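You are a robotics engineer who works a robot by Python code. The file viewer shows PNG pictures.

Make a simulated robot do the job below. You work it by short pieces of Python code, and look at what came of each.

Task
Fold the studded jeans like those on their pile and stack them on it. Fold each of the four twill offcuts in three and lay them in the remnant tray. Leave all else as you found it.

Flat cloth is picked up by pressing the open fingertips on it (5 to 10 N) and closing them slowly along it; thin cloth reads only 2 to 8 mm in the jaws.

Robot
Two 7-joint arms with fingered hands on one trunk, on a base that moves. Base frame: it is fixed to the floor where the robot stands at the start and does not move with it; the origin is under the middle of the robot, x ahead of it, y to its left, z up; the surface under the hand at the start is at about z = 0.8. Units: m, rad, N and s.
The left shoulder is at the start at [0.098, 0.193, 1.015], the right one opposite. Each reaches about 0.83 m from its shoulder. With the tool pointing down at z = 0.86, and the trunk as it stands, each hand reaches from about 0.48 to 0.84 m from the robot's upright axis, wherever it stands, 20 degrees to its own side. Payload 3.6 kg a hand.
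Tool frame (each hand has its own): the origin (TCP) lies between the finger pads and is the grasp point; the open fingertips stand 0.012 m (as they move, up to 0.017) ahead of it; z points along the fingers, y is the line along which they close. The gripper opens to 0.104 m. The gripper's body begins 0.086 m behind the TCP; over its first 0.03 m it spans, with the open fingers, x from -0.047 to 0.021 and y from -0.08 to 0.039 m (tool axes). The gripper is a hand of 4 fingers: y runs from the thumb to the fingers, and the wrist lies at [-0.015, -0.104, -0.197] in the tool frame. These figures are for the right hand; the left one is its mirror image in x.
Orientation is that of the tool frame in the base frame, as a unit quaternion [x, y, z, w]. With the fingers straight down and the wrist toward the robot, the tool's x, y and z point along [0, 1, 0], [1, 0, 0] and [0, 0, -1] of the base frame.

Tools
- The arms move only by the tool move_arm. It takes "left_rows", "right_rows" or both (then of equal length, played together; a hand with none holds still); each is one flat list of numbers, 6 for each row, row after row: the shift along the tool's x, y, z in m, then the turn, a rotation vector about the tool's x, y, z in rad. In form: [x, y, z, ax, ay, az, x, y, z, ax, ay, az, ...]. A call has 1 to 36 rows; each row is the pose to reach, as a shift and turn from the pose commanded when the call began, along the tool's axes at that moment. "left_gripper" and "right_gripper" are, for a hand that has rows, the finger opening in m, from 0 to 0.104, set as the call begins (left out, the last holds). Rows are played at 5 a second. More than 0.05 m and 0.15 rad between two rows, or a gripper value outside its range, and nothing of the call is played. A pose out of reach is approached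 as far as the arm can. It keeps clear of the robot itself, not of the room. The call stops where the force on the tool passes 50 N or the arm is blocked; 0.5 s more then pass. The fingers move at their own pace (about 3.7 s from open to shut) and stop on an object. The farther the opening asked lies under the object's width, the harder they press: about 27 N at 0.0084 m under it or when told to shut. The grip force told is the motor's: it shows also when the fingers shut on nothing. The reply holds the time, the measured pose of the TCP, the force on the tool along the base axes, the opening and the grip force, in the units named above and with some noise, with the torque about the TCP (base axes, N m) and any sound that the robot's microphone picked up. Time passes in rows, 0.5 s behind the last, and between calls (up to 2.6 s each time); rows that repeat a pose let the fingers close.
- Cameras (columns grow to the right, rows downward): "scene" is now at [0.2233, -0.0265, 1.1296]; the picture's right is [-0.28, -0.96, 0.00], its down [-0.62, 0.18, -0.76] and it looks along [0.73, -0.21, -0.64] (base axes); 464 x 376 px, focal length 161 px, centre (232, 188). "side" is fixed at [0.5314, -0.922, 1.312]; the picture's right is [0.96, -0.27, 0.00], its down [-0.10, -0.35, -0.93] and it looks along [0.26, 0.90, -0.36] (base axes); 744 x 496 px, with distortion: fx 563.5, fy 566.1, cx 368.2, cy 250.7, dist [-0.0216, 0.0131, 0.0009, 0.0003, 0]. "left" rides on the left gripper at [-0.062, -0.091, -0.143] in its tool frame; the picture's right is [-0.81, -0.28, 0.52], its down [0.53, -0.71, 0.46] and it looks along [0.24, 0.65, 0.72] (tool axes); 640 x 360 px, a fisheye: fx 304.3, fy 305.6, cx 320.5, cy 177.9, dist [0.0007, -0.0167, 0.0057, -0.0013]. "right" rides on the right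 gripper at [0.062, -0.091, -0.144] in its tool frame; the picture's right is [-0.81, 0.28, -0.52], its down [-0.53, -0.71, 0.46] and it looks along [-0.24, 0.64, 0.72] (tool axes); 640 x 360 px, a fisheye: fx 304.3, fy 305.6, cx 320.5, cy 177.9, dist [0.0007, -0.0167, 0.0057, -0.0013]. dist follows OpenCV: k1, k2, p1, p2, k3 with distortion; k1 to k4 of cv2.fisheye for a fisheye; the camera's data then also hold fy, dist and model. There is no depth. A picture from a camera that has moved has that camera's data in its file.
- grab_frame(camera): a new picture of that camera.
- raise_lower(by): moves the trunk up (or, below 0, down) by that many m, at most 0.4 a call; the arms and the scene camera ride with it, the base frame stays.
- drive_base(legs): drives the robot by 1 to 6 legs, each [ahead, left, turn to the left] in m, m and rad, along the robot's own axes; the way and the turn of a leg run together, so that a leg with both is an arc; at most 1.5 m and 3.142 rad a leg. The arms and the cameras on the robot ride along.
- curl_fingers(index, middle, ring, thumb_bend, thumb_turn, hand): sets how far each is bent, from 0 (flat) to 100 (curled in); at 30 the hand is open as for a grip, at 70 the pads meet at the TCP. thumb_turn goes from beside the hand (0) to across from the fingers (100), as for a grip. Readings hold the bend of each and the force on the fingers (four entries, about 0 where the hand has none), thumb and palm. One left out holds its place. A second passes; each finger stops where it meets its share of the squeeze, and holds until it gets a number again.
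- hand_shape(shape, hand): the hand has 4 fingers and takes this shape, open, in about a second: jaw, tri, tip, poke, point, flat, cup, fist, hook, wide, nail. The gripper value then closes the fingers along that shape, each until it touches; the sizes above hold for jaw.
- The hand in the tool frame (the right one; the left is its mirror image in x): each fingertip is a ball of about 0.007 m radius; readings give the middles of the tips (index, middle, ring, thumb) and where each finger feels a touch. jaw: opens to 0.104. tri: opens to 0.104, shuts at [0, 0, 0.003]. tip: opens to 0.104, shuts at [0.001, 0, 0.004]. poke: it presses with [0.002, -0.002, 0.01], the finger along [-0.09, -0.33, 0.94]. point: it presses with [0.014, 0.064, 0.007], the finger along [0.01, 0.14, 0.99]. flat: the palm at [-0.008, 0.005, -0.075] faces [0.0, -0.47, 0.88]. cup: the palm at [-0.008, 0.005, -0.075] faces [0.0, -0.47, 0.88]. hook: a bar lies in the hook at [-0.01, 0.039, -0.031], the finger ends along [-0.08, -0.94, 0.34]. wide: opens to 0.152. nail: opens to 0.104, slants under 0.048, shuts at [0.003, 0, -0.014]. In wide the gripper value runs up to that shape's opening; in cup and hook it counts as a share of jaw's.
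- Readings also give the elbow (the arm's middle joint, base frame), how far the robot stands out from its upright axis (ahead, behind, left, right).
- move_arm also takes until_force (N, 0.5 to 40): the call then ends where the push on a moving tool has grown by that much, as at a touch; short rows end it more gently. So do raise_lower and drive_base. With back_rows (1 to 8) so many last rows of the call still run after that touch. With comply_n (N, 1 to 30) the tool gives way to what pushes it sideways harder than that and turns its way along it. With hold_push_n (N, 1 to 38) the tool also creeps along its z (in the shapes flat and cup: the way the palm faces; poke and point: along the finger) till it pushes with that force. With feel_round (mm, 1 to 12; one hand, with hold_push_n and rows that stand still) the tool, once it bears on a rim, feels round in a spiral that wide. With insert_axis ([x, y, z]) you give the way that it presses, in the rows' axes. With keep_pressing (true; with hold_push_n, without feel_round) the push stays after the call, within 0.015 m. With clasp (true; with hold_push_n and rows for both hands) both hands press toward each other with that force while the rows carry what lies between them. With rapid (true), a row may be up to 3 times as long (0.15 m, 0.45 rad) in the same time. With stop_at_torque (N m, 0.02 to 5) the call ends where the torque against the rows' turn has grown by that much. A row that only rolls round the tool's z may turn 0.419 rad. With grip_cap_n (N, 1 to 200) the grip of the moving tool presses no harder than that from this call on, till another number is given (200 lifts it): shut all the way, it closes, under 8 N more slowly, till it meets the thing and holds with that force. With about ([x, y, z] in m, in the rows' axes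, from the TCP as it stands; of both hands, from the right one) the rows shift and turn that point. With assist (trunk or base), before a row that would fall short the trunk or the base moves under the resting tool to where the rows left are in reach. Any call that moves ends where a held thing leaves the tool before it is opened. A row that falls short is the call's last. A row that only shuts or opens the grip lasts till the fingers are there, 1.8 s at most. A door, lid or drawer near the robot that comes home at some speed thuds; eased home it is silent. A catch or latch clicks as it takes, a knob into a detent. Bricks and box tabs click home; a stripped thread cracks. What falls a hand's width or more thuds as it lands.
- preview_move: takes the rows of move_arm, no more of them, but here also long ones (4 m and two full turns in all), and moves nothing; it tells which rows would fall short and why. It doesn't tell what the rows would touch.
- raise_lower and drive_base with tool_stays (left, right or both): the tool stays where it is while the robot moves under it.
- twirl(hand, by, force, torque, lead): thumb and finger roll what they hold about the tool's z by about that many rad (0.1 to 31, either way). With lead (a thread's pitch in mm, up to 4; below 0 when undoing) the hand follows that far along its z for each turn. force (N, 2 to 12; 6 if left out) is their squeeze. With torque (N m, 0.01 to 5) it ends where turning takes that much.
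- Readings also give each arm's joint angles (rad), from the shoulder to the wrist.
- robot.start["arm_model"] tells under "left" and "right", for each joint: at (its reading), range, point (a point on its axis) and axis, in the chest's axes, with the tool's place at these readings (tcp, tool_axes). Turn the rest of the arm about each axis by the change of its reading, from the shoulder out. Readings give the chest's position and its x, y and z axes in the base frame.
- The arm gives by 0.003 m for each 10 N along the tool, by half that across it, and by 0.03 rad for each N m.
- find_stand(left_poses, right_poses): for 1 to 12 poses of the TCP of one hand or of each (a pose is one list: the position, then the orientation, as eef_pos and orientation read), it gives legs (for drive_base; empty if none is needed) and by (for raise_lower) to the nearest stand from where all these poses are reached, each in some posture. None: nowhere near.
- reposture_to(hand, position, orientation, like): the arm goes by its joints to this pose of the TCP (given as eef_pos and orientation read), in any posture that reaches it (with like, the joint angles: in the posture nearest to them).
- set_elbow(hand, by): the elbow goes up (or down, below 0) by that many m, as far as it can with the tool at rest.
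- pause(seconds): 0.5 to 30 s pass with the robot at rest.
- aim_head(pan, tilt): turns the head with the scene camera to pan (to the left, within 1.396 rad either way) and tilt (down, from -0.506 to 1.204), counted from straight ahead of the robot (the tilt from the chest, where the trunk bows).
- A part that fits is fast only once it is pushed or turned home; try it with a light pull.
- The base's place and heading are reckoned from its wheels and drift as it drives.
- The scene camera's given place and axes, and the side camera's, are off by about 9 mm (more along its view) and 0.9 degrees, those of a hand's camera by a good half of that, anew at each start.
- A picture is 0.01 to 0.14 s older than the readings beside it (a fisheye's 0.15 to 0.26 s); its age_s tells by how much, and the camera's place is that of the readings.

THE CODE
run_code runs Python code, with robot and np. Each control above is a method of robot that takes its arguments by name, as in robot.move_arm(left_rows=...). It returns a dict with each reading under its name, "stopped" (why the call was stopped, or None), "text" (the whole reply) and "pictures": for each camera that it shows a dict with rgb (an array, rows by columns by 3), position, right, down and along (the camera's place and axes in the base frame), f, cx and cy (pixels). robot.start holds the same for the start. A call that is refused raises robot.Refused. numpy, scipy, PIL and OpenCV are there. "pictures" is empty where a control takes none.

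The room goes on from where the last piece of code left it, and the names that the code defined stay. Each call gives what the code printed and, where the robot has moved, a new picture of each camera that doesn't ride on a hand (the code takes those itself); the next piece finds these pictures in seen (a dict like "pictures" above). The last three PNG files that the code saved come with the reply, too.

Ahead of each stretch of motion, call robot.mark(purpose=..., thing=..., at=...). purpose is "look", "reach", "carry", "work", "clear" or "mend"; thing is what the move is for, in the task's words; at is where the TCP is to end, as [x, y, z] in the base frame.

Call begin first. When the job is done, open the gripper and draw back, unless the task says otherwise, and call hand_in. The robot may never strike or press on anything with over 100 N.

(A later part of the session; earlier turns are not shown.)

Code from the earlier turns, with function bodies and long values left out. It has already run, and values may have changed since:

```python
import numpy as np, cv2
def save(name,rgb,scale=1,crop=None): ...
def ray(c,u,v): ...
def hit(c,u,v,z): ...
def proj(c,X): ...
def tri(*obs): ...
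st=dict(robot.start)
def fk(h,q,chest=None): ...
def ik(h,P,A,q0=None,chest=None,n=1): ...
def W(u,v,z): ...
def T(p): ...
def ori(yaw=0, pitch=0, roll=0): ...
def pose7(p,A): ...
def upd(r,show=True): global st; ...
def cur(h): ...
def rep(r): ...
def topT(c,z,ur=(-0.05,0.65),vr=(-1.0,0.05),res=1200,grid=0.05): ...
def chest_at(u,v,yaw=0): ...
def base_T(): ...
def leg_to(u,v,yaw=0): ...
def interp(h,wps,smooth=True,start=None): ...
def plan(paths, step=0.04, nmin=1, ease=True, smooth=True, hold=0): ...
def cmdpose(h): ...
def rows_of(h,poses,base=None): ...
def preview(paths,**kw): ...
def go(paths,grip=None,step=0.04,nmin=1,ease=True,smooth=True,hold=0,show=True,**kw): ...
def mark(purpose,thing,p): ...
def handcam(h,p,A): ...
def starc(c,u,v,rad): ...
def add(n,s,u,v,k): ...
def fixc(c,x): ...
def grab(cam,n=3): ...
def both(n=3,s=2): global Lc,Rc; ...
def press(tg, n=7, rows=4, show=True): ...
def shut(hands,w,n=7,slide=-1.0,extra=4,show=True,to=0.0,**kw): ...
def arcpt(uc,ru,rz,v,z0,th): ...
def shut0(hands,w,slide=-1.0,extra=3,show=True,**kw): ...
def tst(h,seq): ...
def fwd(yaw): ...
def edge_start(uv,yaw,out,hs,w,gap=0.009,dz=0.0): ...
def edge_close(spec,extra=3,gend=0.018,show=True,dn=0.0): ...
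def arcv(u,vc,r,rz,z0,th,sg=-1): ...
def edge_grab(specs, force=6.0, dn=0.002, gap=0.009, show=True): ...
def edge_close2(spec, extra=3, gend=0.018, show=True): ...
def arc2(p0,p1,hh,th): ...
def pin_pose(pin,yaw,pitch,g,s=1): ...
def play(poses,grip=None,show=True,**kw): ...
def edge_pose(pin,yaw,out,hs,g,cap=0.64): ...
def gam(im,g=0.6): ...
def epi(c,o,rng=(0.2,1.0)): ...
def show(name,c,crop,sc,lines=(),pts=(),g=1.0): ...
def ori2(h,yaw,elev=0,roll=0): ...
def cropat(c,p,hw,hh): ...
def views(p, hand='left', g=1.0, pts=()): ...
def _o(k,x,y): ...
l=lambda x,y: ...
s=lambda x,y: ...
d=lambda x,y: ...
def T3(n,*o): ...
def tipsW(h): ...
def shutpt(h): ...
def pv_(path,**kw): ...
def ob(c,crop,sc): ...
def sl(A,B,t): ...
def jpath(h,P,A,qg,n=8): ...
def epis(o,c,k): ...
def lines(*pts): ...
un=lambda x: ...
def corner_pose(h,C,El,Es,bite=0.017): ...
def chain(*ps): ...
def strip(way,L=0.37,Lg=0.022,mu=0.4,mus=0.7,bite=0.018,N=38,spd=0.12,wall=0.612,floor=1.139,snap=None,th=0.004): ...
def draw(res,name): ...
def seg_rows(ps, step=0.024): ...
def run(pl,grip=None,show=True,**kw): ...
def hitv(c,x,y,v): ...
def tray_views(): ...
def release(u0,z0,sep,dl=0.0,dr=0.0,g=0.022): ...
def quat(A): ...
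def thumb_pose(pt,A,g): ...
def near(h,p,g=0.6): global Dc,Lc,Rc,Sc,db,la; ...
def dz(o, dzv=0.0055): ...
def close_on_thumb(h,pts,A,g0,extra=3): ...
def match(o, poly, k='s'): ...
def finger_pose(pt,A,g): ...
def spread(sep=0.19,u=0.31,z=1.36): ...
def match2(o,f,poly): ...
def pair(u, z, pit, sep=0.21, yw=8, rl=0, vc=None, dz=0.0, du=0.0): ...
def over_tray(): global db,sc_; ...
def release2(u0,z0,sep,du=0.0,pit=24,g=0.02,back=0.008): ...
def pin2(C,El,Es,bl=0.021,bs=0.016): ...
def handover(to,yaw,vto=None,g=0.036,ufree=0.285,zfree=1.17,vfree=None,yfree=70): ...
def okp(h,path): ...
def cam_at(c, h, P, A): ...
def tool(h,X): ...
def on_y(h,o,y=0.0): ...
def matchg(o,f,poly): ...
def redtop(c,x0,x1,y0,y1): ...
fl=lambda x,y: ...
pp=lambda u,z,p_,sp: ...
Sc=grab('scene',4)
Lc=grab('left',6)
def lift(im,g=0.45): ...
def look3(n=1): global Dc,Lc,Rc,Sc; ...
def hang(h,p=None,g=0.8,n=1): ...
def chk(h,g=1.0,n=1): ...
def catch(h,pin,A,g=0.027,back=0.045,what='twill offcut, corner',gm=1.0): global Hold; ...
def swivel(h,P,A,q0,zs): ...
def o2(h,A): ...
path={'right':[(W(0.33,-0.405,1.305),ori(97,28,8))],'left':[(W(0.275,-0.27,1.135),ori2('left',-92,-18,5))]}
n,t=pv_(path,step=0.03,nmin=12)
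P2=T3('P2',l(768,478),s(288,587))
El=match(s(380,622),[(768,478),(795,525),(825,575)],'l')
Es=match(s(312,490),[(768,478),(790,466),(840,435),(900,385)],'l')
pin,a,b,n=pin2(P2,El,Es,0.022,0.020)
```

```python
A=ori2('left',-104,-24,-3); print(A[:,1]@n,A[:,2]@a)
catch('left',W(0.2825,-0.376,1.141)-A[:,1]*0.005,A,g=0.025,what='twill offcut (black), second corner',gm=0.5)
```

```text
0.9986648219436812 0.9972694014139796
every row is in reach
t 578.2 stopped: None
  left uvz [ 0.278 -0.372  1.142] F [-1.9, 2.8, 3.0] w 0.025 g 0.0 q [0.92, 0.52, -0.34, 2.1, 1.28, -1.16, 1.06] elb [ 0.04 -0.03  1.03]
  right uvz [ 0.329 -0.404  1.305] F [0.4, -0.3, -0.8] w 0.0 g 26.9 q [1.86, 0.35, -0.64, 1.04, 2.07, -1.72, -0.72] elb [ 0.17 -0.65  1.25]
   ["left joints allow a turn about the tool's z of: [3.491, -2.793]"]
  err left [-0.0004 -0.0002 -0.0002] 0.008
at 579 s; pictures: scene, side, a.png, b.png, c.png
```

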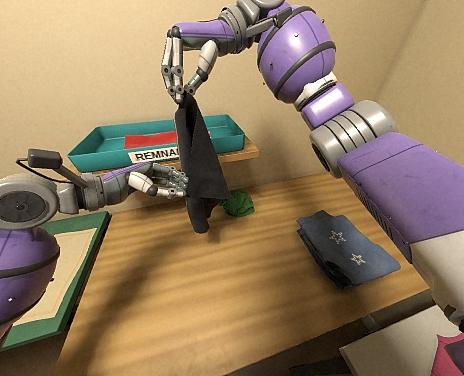

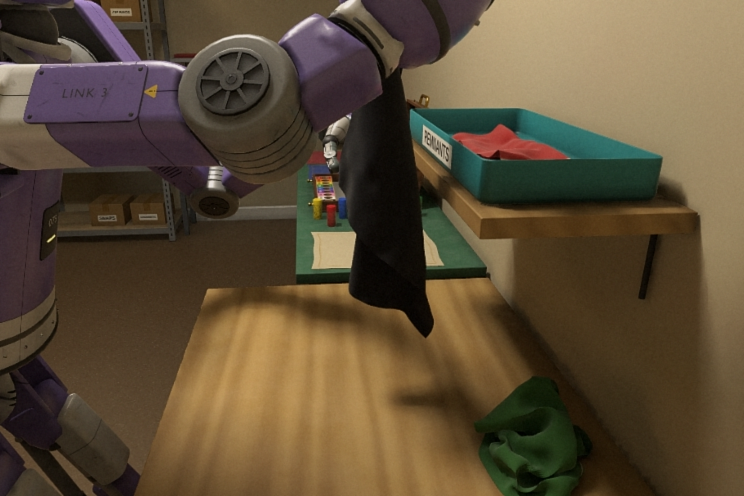

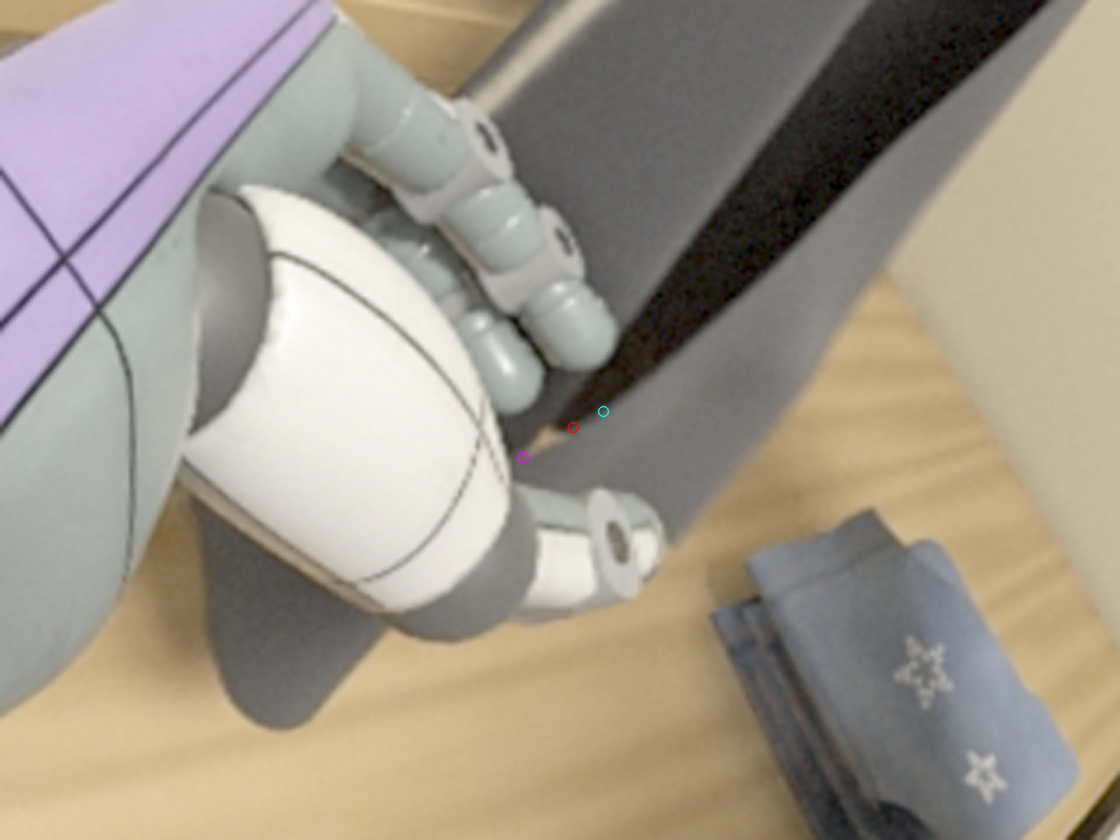

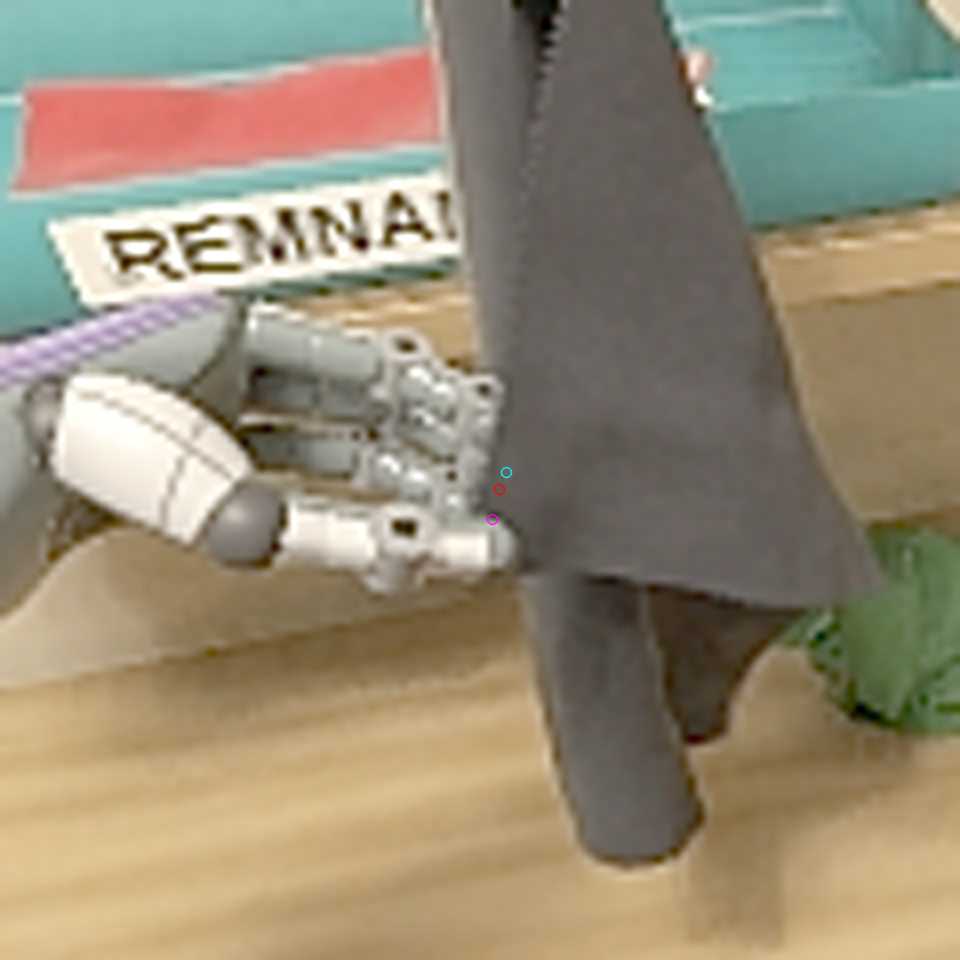

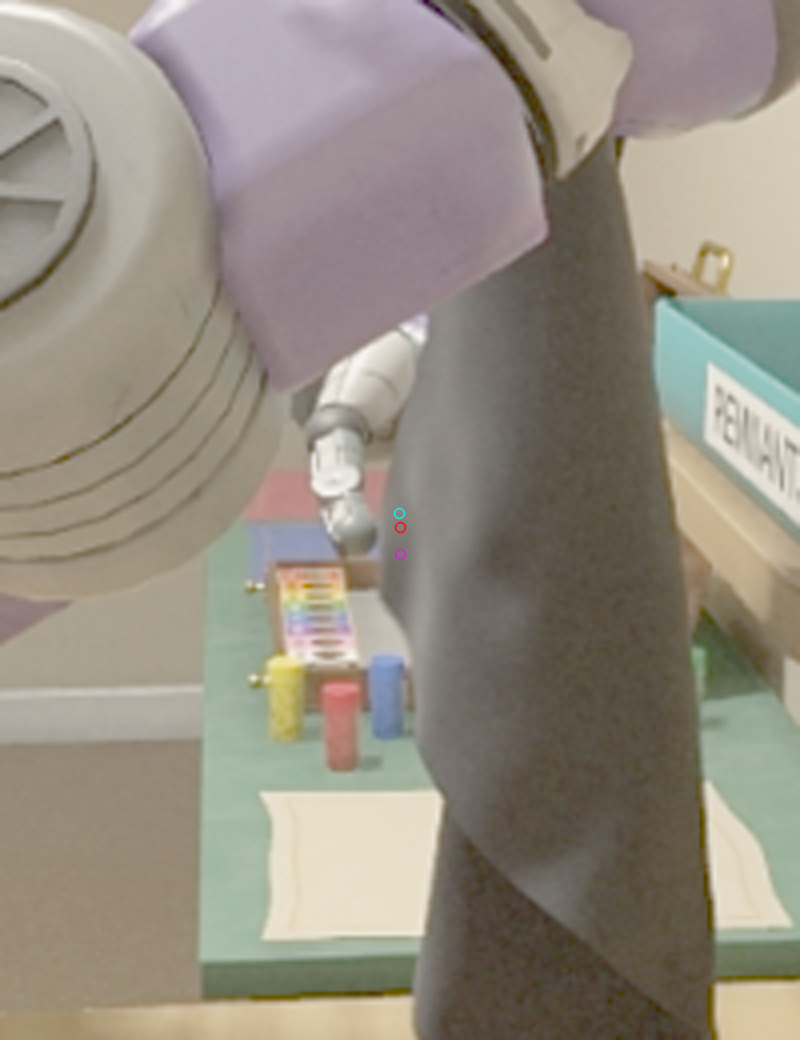

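```python
import inspect
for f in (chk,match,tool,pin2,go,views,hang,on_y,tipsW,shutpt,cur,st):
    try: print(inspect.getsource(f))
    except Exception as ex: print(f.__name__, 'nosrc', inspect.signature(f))
print(st())
chk('left',0.5,2)
```

```text
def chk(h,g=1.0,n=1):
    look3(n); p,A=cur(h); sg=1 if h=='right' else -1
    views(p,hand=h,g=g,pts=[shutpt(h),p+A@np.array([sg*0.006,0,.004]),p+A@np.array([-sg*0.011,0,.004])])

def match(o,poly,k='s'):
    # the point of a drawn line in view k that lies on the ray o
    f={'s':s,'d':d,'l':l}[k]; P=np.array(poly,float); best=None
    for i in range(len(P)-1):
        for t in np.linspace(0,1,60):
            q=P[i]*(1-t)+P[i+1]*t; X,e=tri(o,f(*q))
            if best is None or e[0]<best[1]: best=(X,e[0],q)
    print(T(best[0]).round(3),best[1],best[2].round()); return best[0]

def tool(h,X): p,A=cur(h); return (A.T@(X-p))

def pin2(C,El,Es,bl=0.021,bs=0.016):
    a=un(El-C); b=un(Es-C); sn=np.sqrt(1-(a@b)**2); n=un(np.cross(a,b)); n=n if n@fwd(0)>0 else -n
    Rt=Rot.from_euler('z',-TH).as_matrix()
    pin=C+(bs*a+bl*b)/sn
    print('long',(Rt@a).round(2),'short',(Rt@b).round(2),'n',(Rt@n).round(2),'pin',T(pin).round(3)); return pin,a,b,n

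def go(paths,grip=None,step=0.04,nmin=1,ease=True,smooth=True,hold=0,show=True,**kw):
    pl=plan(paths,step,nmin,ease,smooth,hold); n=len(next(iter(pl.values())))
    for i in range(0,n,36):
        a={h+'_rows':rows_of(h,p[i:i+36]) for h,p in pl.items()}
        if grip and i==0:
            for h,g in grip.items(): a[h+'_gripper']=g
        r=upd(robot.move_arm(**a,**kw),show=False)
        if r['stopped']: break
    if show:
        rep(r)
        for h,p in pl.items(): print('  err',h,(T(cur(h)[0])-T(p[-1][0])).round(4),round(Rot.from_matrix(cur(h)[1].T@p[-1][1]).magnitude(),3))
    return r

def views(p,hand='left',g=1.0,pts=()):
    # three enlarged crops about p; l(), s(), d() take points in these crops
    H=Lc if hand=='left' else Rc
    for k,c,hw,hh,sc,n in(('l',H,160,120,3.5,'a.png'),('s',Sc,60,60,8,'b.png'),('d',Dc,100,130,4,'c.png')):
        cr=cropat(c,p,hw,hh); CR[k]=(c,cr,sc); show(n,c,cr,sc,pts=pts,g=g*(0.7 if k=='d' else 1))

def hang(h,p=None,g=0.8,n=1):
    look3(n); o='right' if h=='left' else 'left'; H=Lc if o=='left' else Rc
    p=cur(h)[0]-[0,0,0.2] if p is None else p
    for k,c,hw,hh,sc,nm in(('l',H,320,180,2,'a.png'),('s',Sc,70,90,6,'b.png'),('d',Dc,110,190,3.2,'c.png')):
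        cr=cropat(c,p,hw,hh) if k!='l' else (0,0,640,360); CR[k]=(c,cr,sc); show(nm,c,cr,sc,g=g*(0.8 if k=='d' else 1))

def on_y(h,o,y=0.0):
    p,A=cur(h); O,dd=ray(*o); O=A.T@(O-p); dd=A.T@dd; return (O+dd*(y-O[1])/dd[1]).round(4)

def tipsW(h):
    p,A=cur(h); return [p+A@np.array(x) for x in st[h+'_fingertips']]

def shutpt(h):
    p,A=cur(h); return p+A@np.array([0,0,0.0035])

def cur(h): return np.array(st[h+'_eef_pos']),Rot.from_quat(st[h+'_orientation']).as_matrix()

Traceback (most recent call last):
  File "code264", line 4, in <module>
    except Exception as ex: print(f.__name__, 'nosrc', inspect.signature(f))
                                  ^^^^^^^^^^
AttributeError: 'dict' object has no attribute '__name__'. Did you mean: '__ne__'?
at 579 s; pictures: none, as the robot has not moved
```

```python
for h in ('left','right'): print(h,T(cur(h)[0]).round(3))
chk('left',0.5,2)
```

```text
left [ 0.278 -0.372  1.142]
right [ 0.329 -0.404  1.305]
at 580 s; pictures: a.png, b.png, c.png
```

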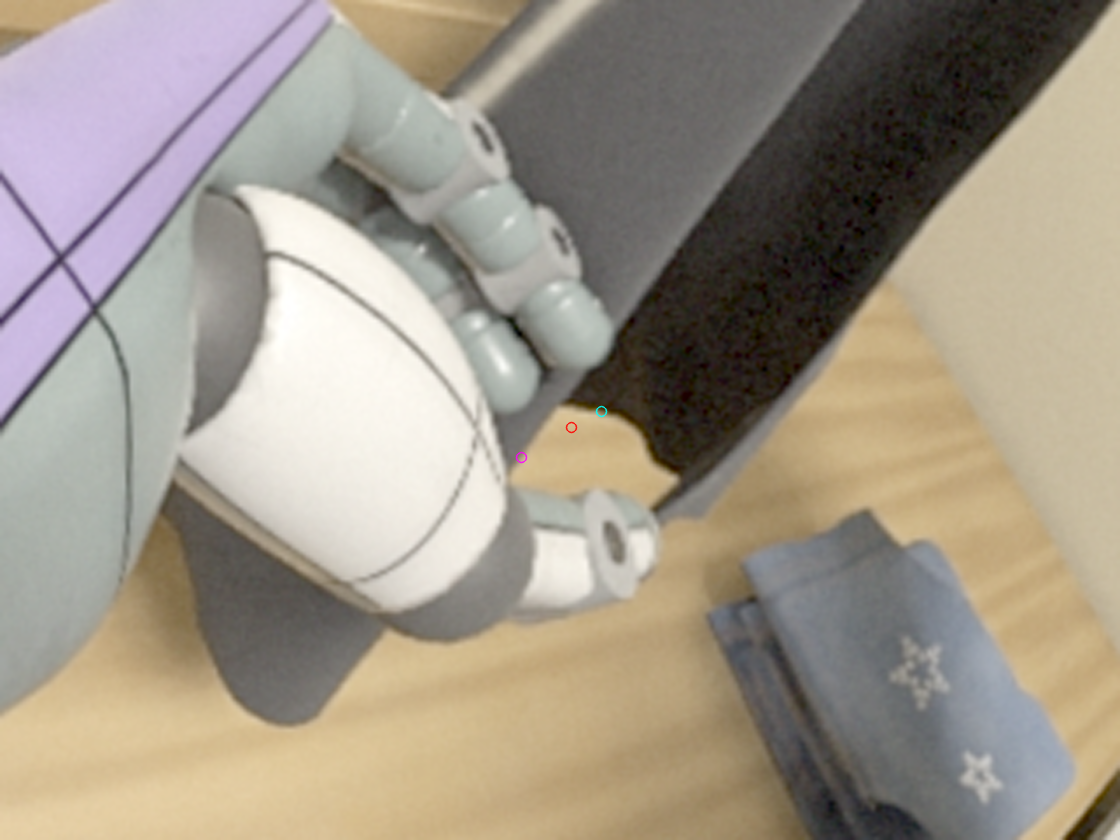

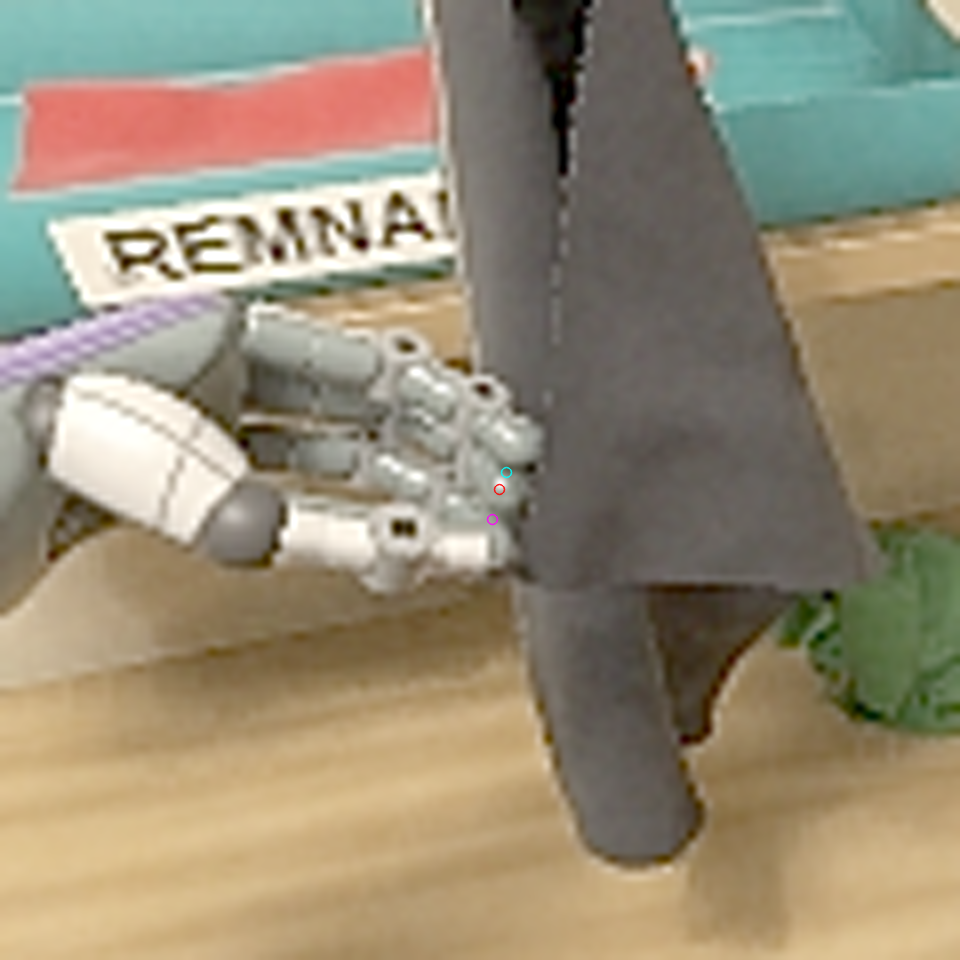

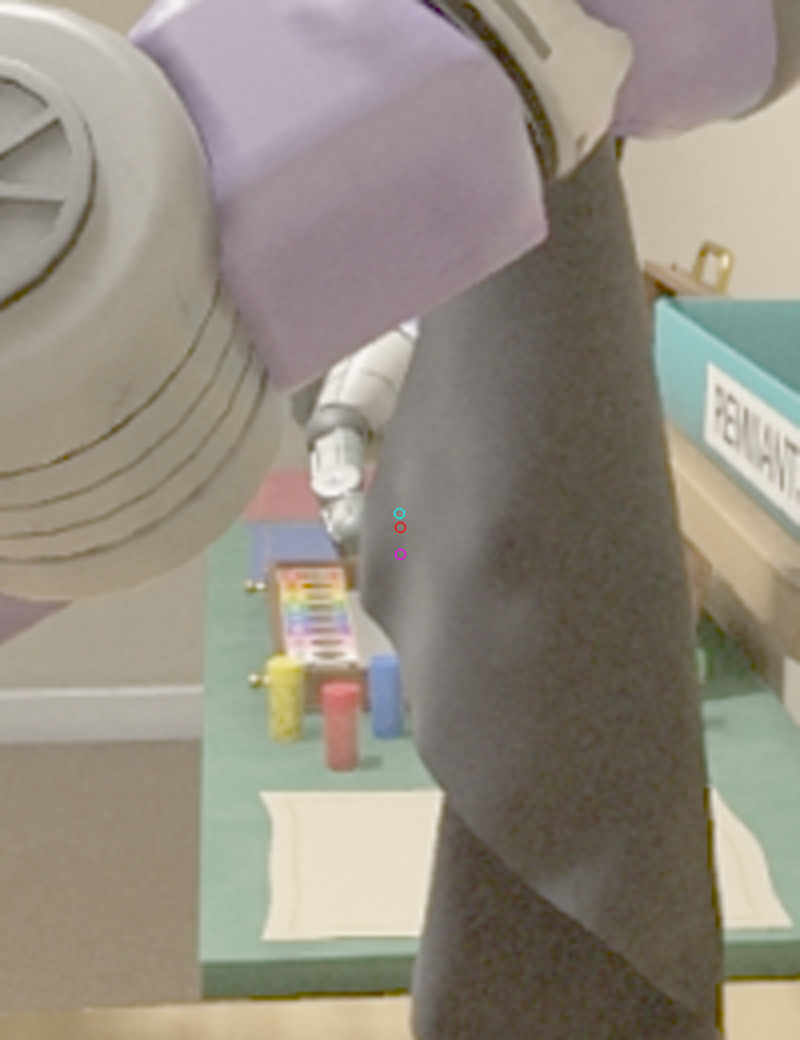

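```python
print([np.round(x,4) for x in st['left_fingertips']])
C=T3('C',l(660,516),s(528,580)); print(tool('left',C).round(4))
C2=T3('C',s(528,580),d(362,598)); print(tool('left',C2).round(4))
for q in ((720,465),(830,340),(930,215),(1050,80)):
    X=match(l(*q),[(528,580),(540,450),(556,300),(572,150),(595,0)],'s'); print('  ',tool('left',X).round(4))
print('long edge')
for q in ((600,585),(680,583),(780,587),(875,588)):
    X=match(s(*q),[(362,598),(392,640),(415,740),(445,795),(500,850),(600,925),(715,1010)],'d'); print('  ',tool('left',X).round(4))
print('back fold')
for q in ((570,380),(650,290),(760,140)):
    X=match(l(*q),[(700,780),(660,650),(630,590),(590,400),(560,200),(520,30)],'s'); print('  ',tool('left',X).round(4))
tp=tipsW('left'); views(cur('left')[0],hand='left',g=0.5,pts=tp)
cr=cropat(Sc,cur('left')[0],30,30); show('b.png',Sc,cr,16,g=0.5,pts=tp)
```

```text
[array([-0.0057,  0.0191,  0.0041]), array([0.0112, 0.0198, 0.0041]), array([ 0.028 ,  0.0198, -0.0009]), array([ 0.0001, -0.0204,  0.0033])]
C [ 0.254 -0.381  1.137] [0.0068, 0.0068]
[ 0.     -0.0213  0.0157]
C [ 0.264 -0.377  1.119] [0.0011, 0.0011]
[ 0.0191 -0.0114  0.0172]
[ 0.259 -0.386  1.157] 0.0001 [537. 481.]
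   [-0.0196 -0.0161  0.0106]
[ 0.266 -0.393  1.182] 0.0 [548. 379.]
   [-0.0456 -0.0091  0.0056]
[ 0.273 -0.4    1.206] 0.0001 [558. 280.]
   [-0.0693 -0.0021  0.0011]
[ 0.278 -0.408  1.233] 0.0 [571. 160.]
   [-0.097   0.0036 -0.0039]
long edge
[ 0.273 -0.395  1.106] 0.0 [394. 647.]
   [0.0242 0.0017 0.0368]
[ 0.274 -0.418  1.099] 0.0 [402. 684.]
   [0.0209 0.0082 0.0593]
[ 0.277 -0.448  1.087] 0.0 [420. 748.]
   [0.0203 0.0185 0.0905]
[ 0.291 -0.482  1.068] 0.0028 [483. 833.]
   [0.0251 0.0413 0.1245]
back fold
[ 0.298 -0.403  1.12 ] 0.0001 [608. 487.]
   [0.0088 0.0275 0.0317]
[ 0.3   -0.402  1.15 ] 0.0001 [591. 403.]
   [-0.018   0.0274  0.0191]
[ 0.306 -0.404  1.186] 0.0002 [572. 281.]
   [-0.0514  0.0317  0.0043]
at 580 s; pictures: a.png, c.png, b.png
```

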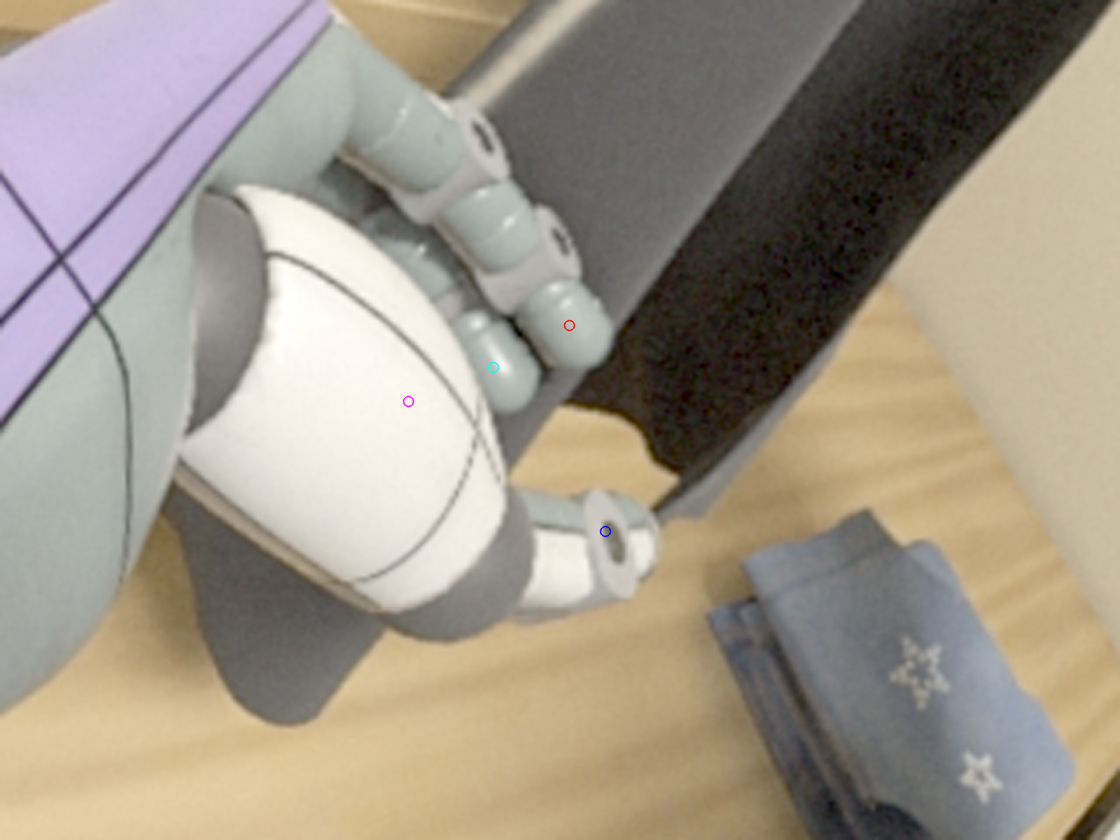

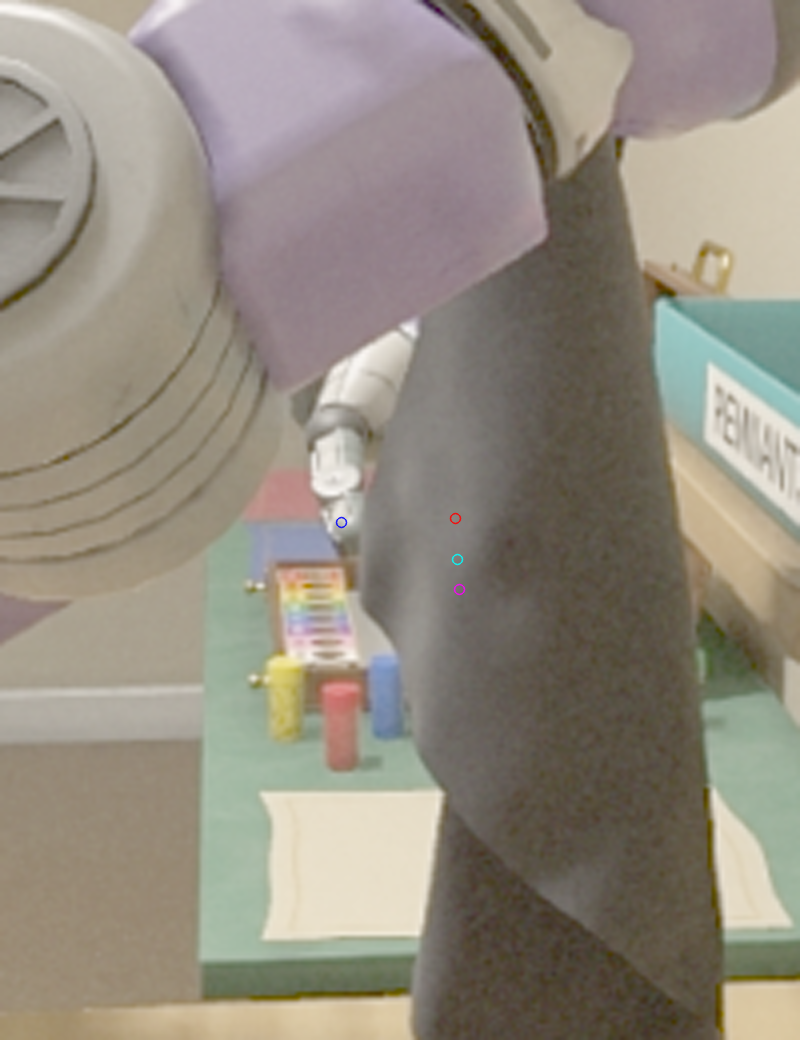

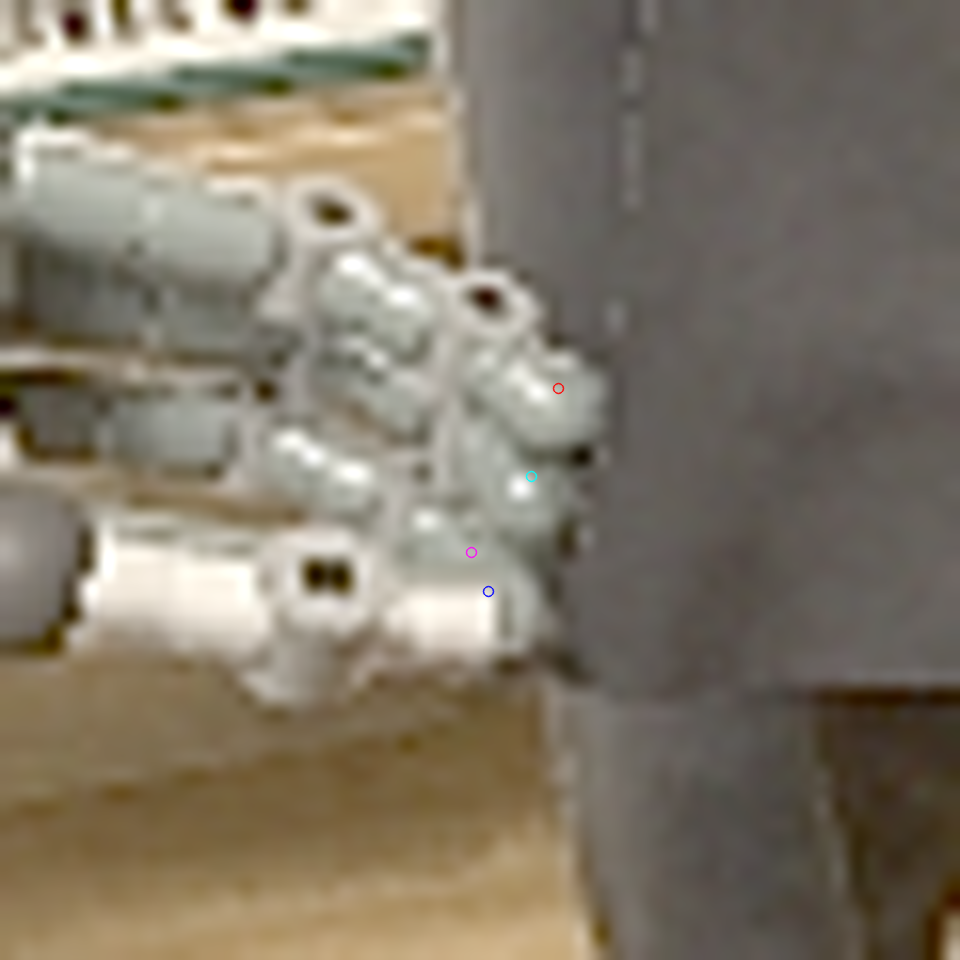

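```python
p,A=cur('left'); tg=p+A@np.array([0,-0.008,-0.035])
mark('mend','black twill offcut, corner',tg)
go({'left':[(tg,A)]},grip={'left':0.036},step=0.015,hold=2)
```

```text
t 580.6 stopped: None
  left uvz [ 0.278 -0.338  1.158] F [-2.0, 2.4, 2.9] w 0.0355 g 0.1 q [0.92, 0.58, -0.26, 2.09, 1.39, -1.19, 1.03] elb [ 0.04 -0.01  1.04]
  right uvz [ 0.329 -0.404  1.305] F [0.1, -0.1, -0.7] w 0.0 g 26.9 q [1.86, 0.35, -0.64, 1.03, 2.08, -1.73, -0.73] elb [ 0.17 -0.65  1.25]
   ['left_mean force: [-2.13, 2.67, 2.91]', 'right_mean force: [0.13, -0.23, -0.78]', "left joints allow a turn about the tool's z of: [3.316, -2.793]"]
  err left [0.0003 0.0007 0.0006] 0.002
at 581 s; pictures: scene, side
```

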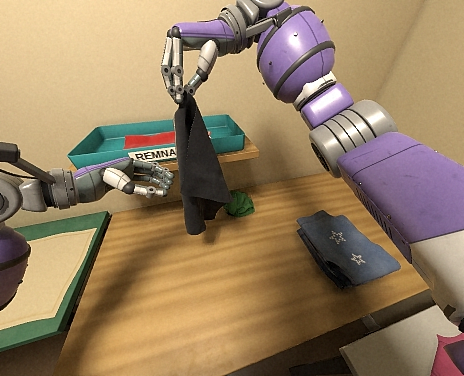

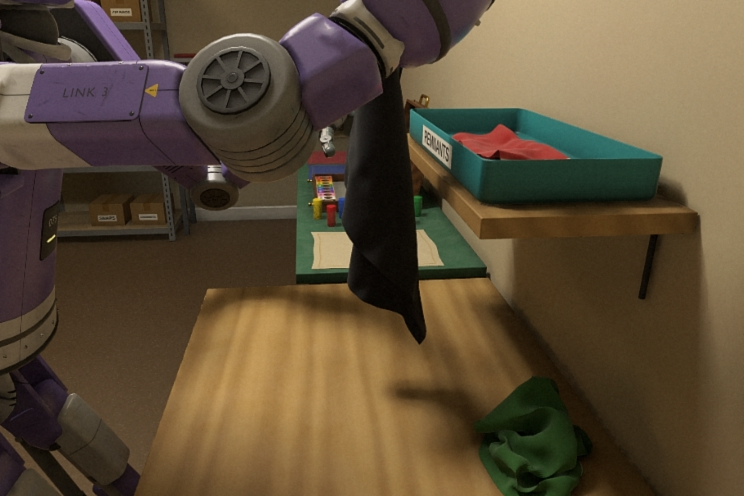

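```python
chk('left',0.5,3)
```

```text
at 583 s; pictures: a.png, b.png, c.png
```

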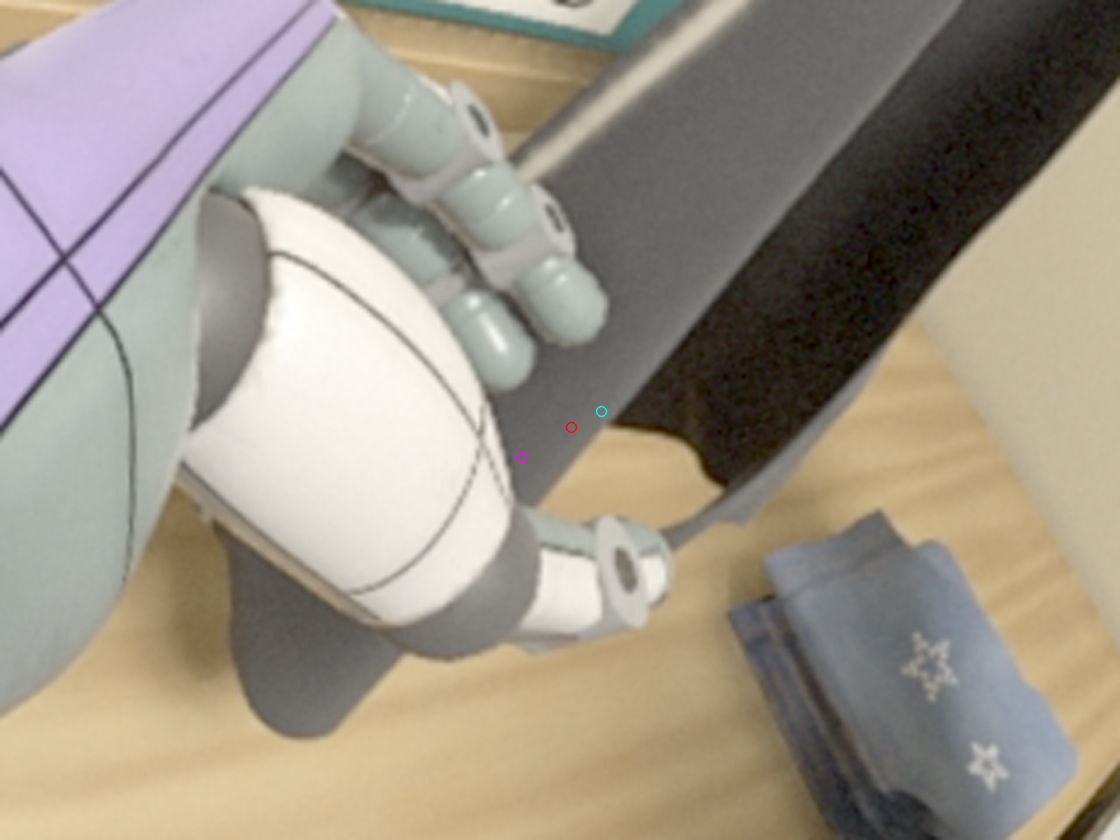

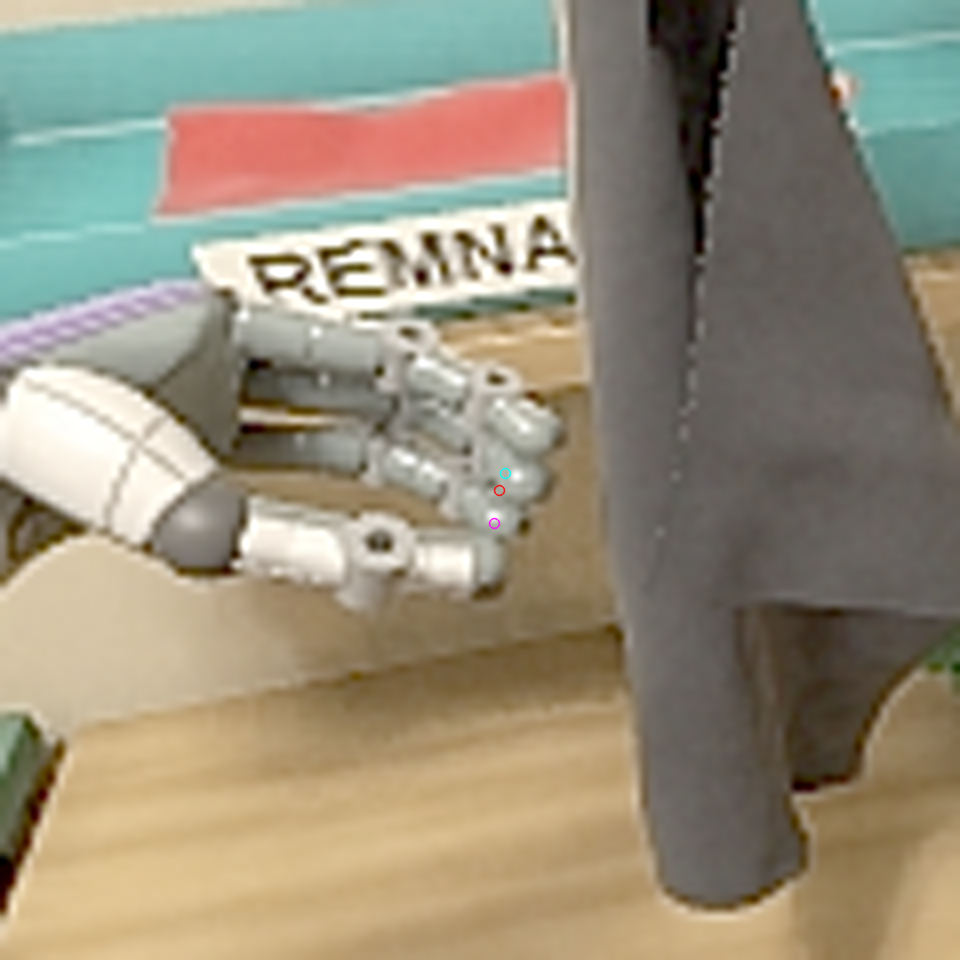

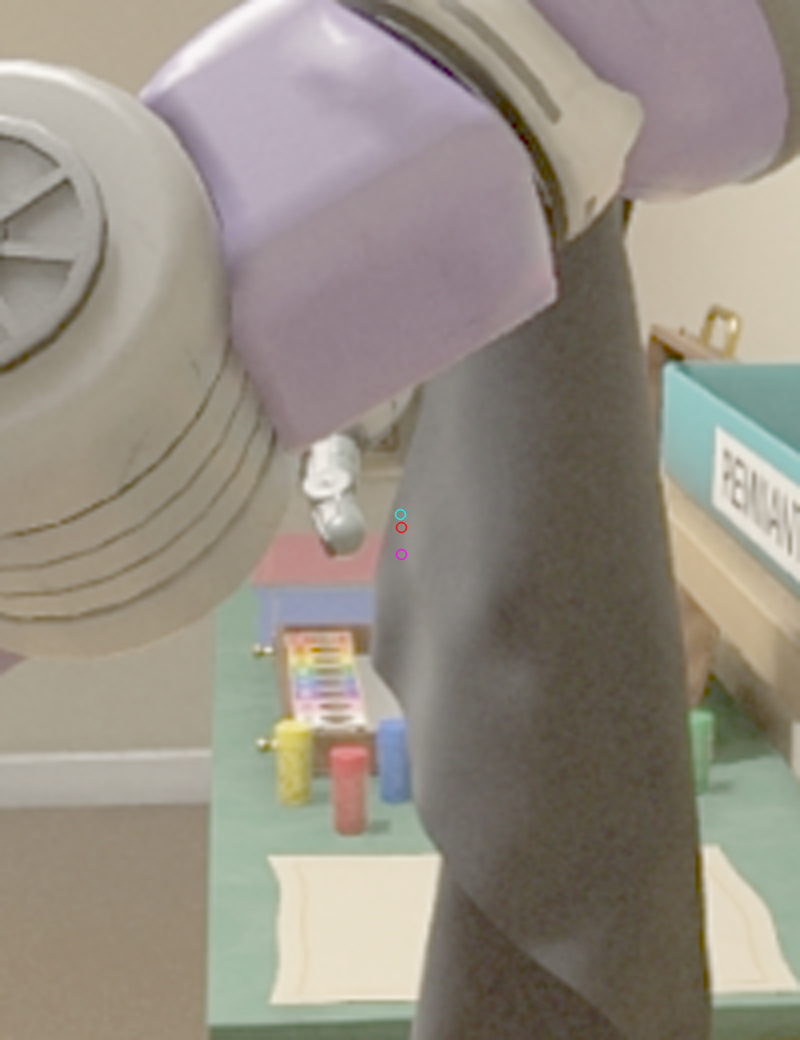

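```python
se=[(632,610),(655,550),(683,440),(700,310),(715,160),(740,0)]
for q in ((680,528),(740,490),(820,415),(960,255),(1100,100)):
    X=match(l(*q),se,'s'); print('  ',tool('left',X).round(4))
C=T3('C',s(634,608),d(372,660)); print(tool('left',C).round(4))
print('long edge')
for q in ((700,606),(760,603),(850,607),(940,615)):
    X=match(s(*q),[(372,660),(400,700),(415,790),(445,865),(520,935),(600,990),(715,1080)],'d'); print('  ',tool('left',X).round(4))
X=match(l(745,522),[(634,608),(760,603),(850,607),(940,615)],'s'); print(tool('left',X).round(4))
cr=cropat(Sc,C,25,25); show('b.png',Sc,cr,20,g=0.45,pts=[C]); s2=ob(Sc,cr,20)
cr=cropat(Lc,C,60,50); show('a.png',Lc,cr,9,g=0.45,pts=[C]); l2=ob(Lc,cr,9)
```

```text
[ 0.26  -0.374  1.139] 0.0 [650. 563.]
   [ 0.0019 -0.0085  0.0435]
[ 0.261 -0.38   1.152] 0.0001 [663. 520.]
   [-0.0125 -0.0076  0.0433]
[ 0.265 -0.389  1.171] 0.0001 [682. 446.]
   [-0.0331 -0.0026  0.0423]
[ 0.275 -0.401  1.208] 0.0001 [702. 290.]
   [-0.0716  0.0077  0.036 ]
[ 0.282 -0.412  1.246] 0.0001 [721. 119.]
   [-0.1104  0.0153  0.0293]
C [ 0.266 -0.367  1.117] [0.0018, 0.0018]
[ 0.0247 -0.004   0.0442]
long edge
[ 0.267 -0.384  1.114] 0.0 [383. 676.]
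   [0.0206 0.0015 0.0601]
[ 0.272 -0.4    1.107] 0.0 [402. 711.]
   [0.0212 0.0103 0.0765]
[ 0.273 -0.426  1.098] 0.0001 [410. 758.]
   [0.019  0.017  0.1026]
[ 0.277 -0.453  1.084] 0.0 [430. 827.]
   [0.0213 0.0278 0.1322]
[ 0.269 -0.452  1.092] 0.0011 [940. 615.]
[0.0134 0.0197 0.1295]
at 583 s; pictures: b.png, a.png
```

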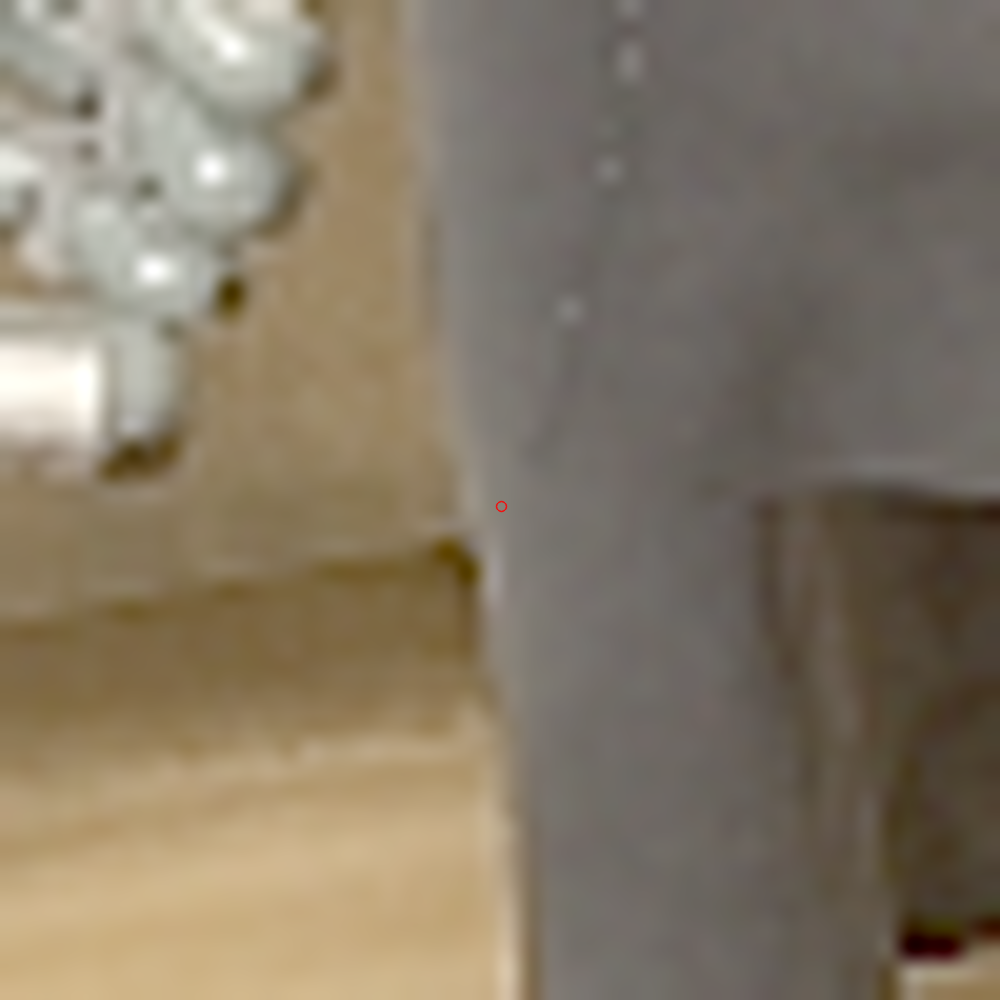

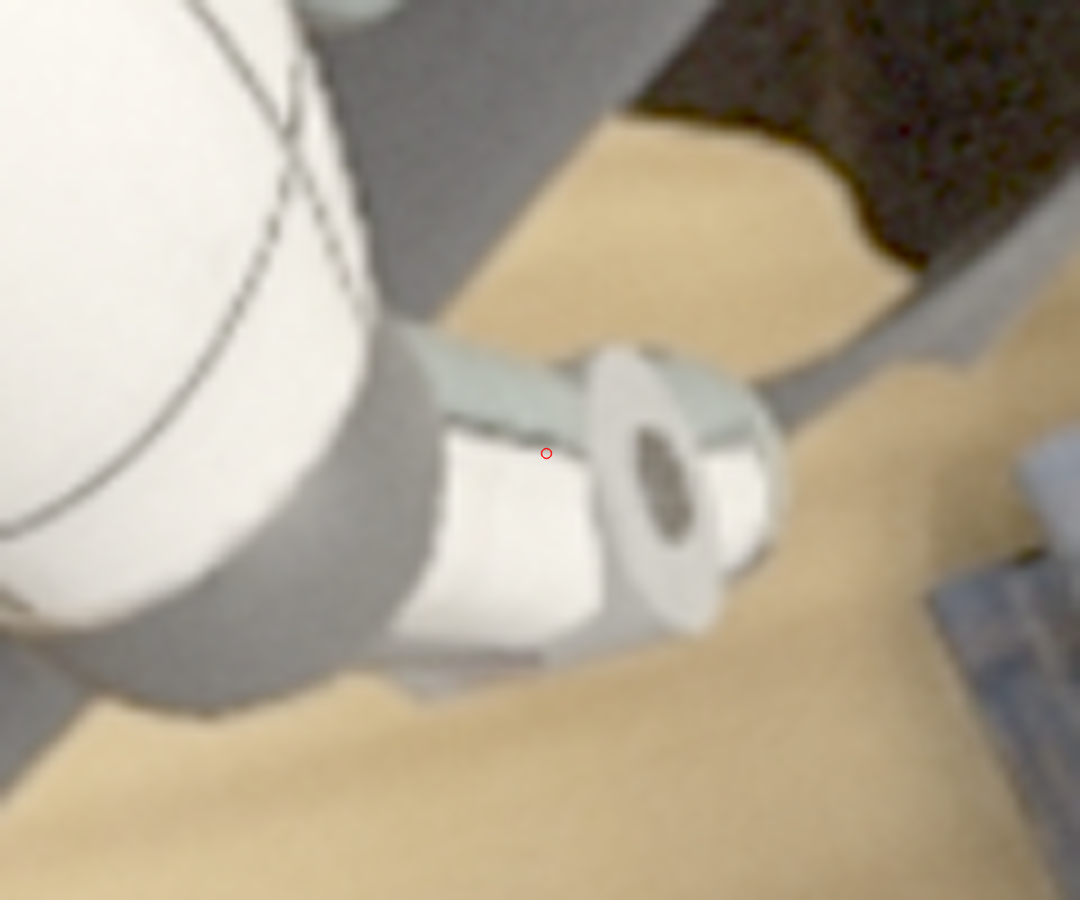

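```python
p,A=cur('left'); tg=p+A@np.array([-0.001,-0.003,0.062])
mark('reach','black twill offcut, corner',tg)
go({'left':[(p+A@np.array([-0.001,-0.004,0.03]),A),(tg,A)]},grip={'left':0.031},step=0.016,hold=1)
chk('left',0.5,3)
```

```text
t 584.5 stopped: None
  left uvz [ 0.262 -0.394  1.133] F [-2.2, 2.9, 2.8] w 0.031 g 0.1 q [0.88, 0.49, -0.39, 2.16, 1.2, -1.14, 1.12] elb [ 0.04 -0.04  1.02]
  right uvz [ 0.329 -0.404  1.305] F [0.2, -0.1, -0.7] w 0.0 g 26.3 q [1.86, 0.35, -0.64, 1.03, 2.08, -1.73, -0.73] elb [ 0.17 -0.65  1.25]
   ["left joints allow a turn about the tool's z of: [3.665, -2.793]"]
  err left [ 0.0001 -0.0006 -0.0005] 0.002
at 585 s; pictures: scene, side, a.png, b.png, c.png
```

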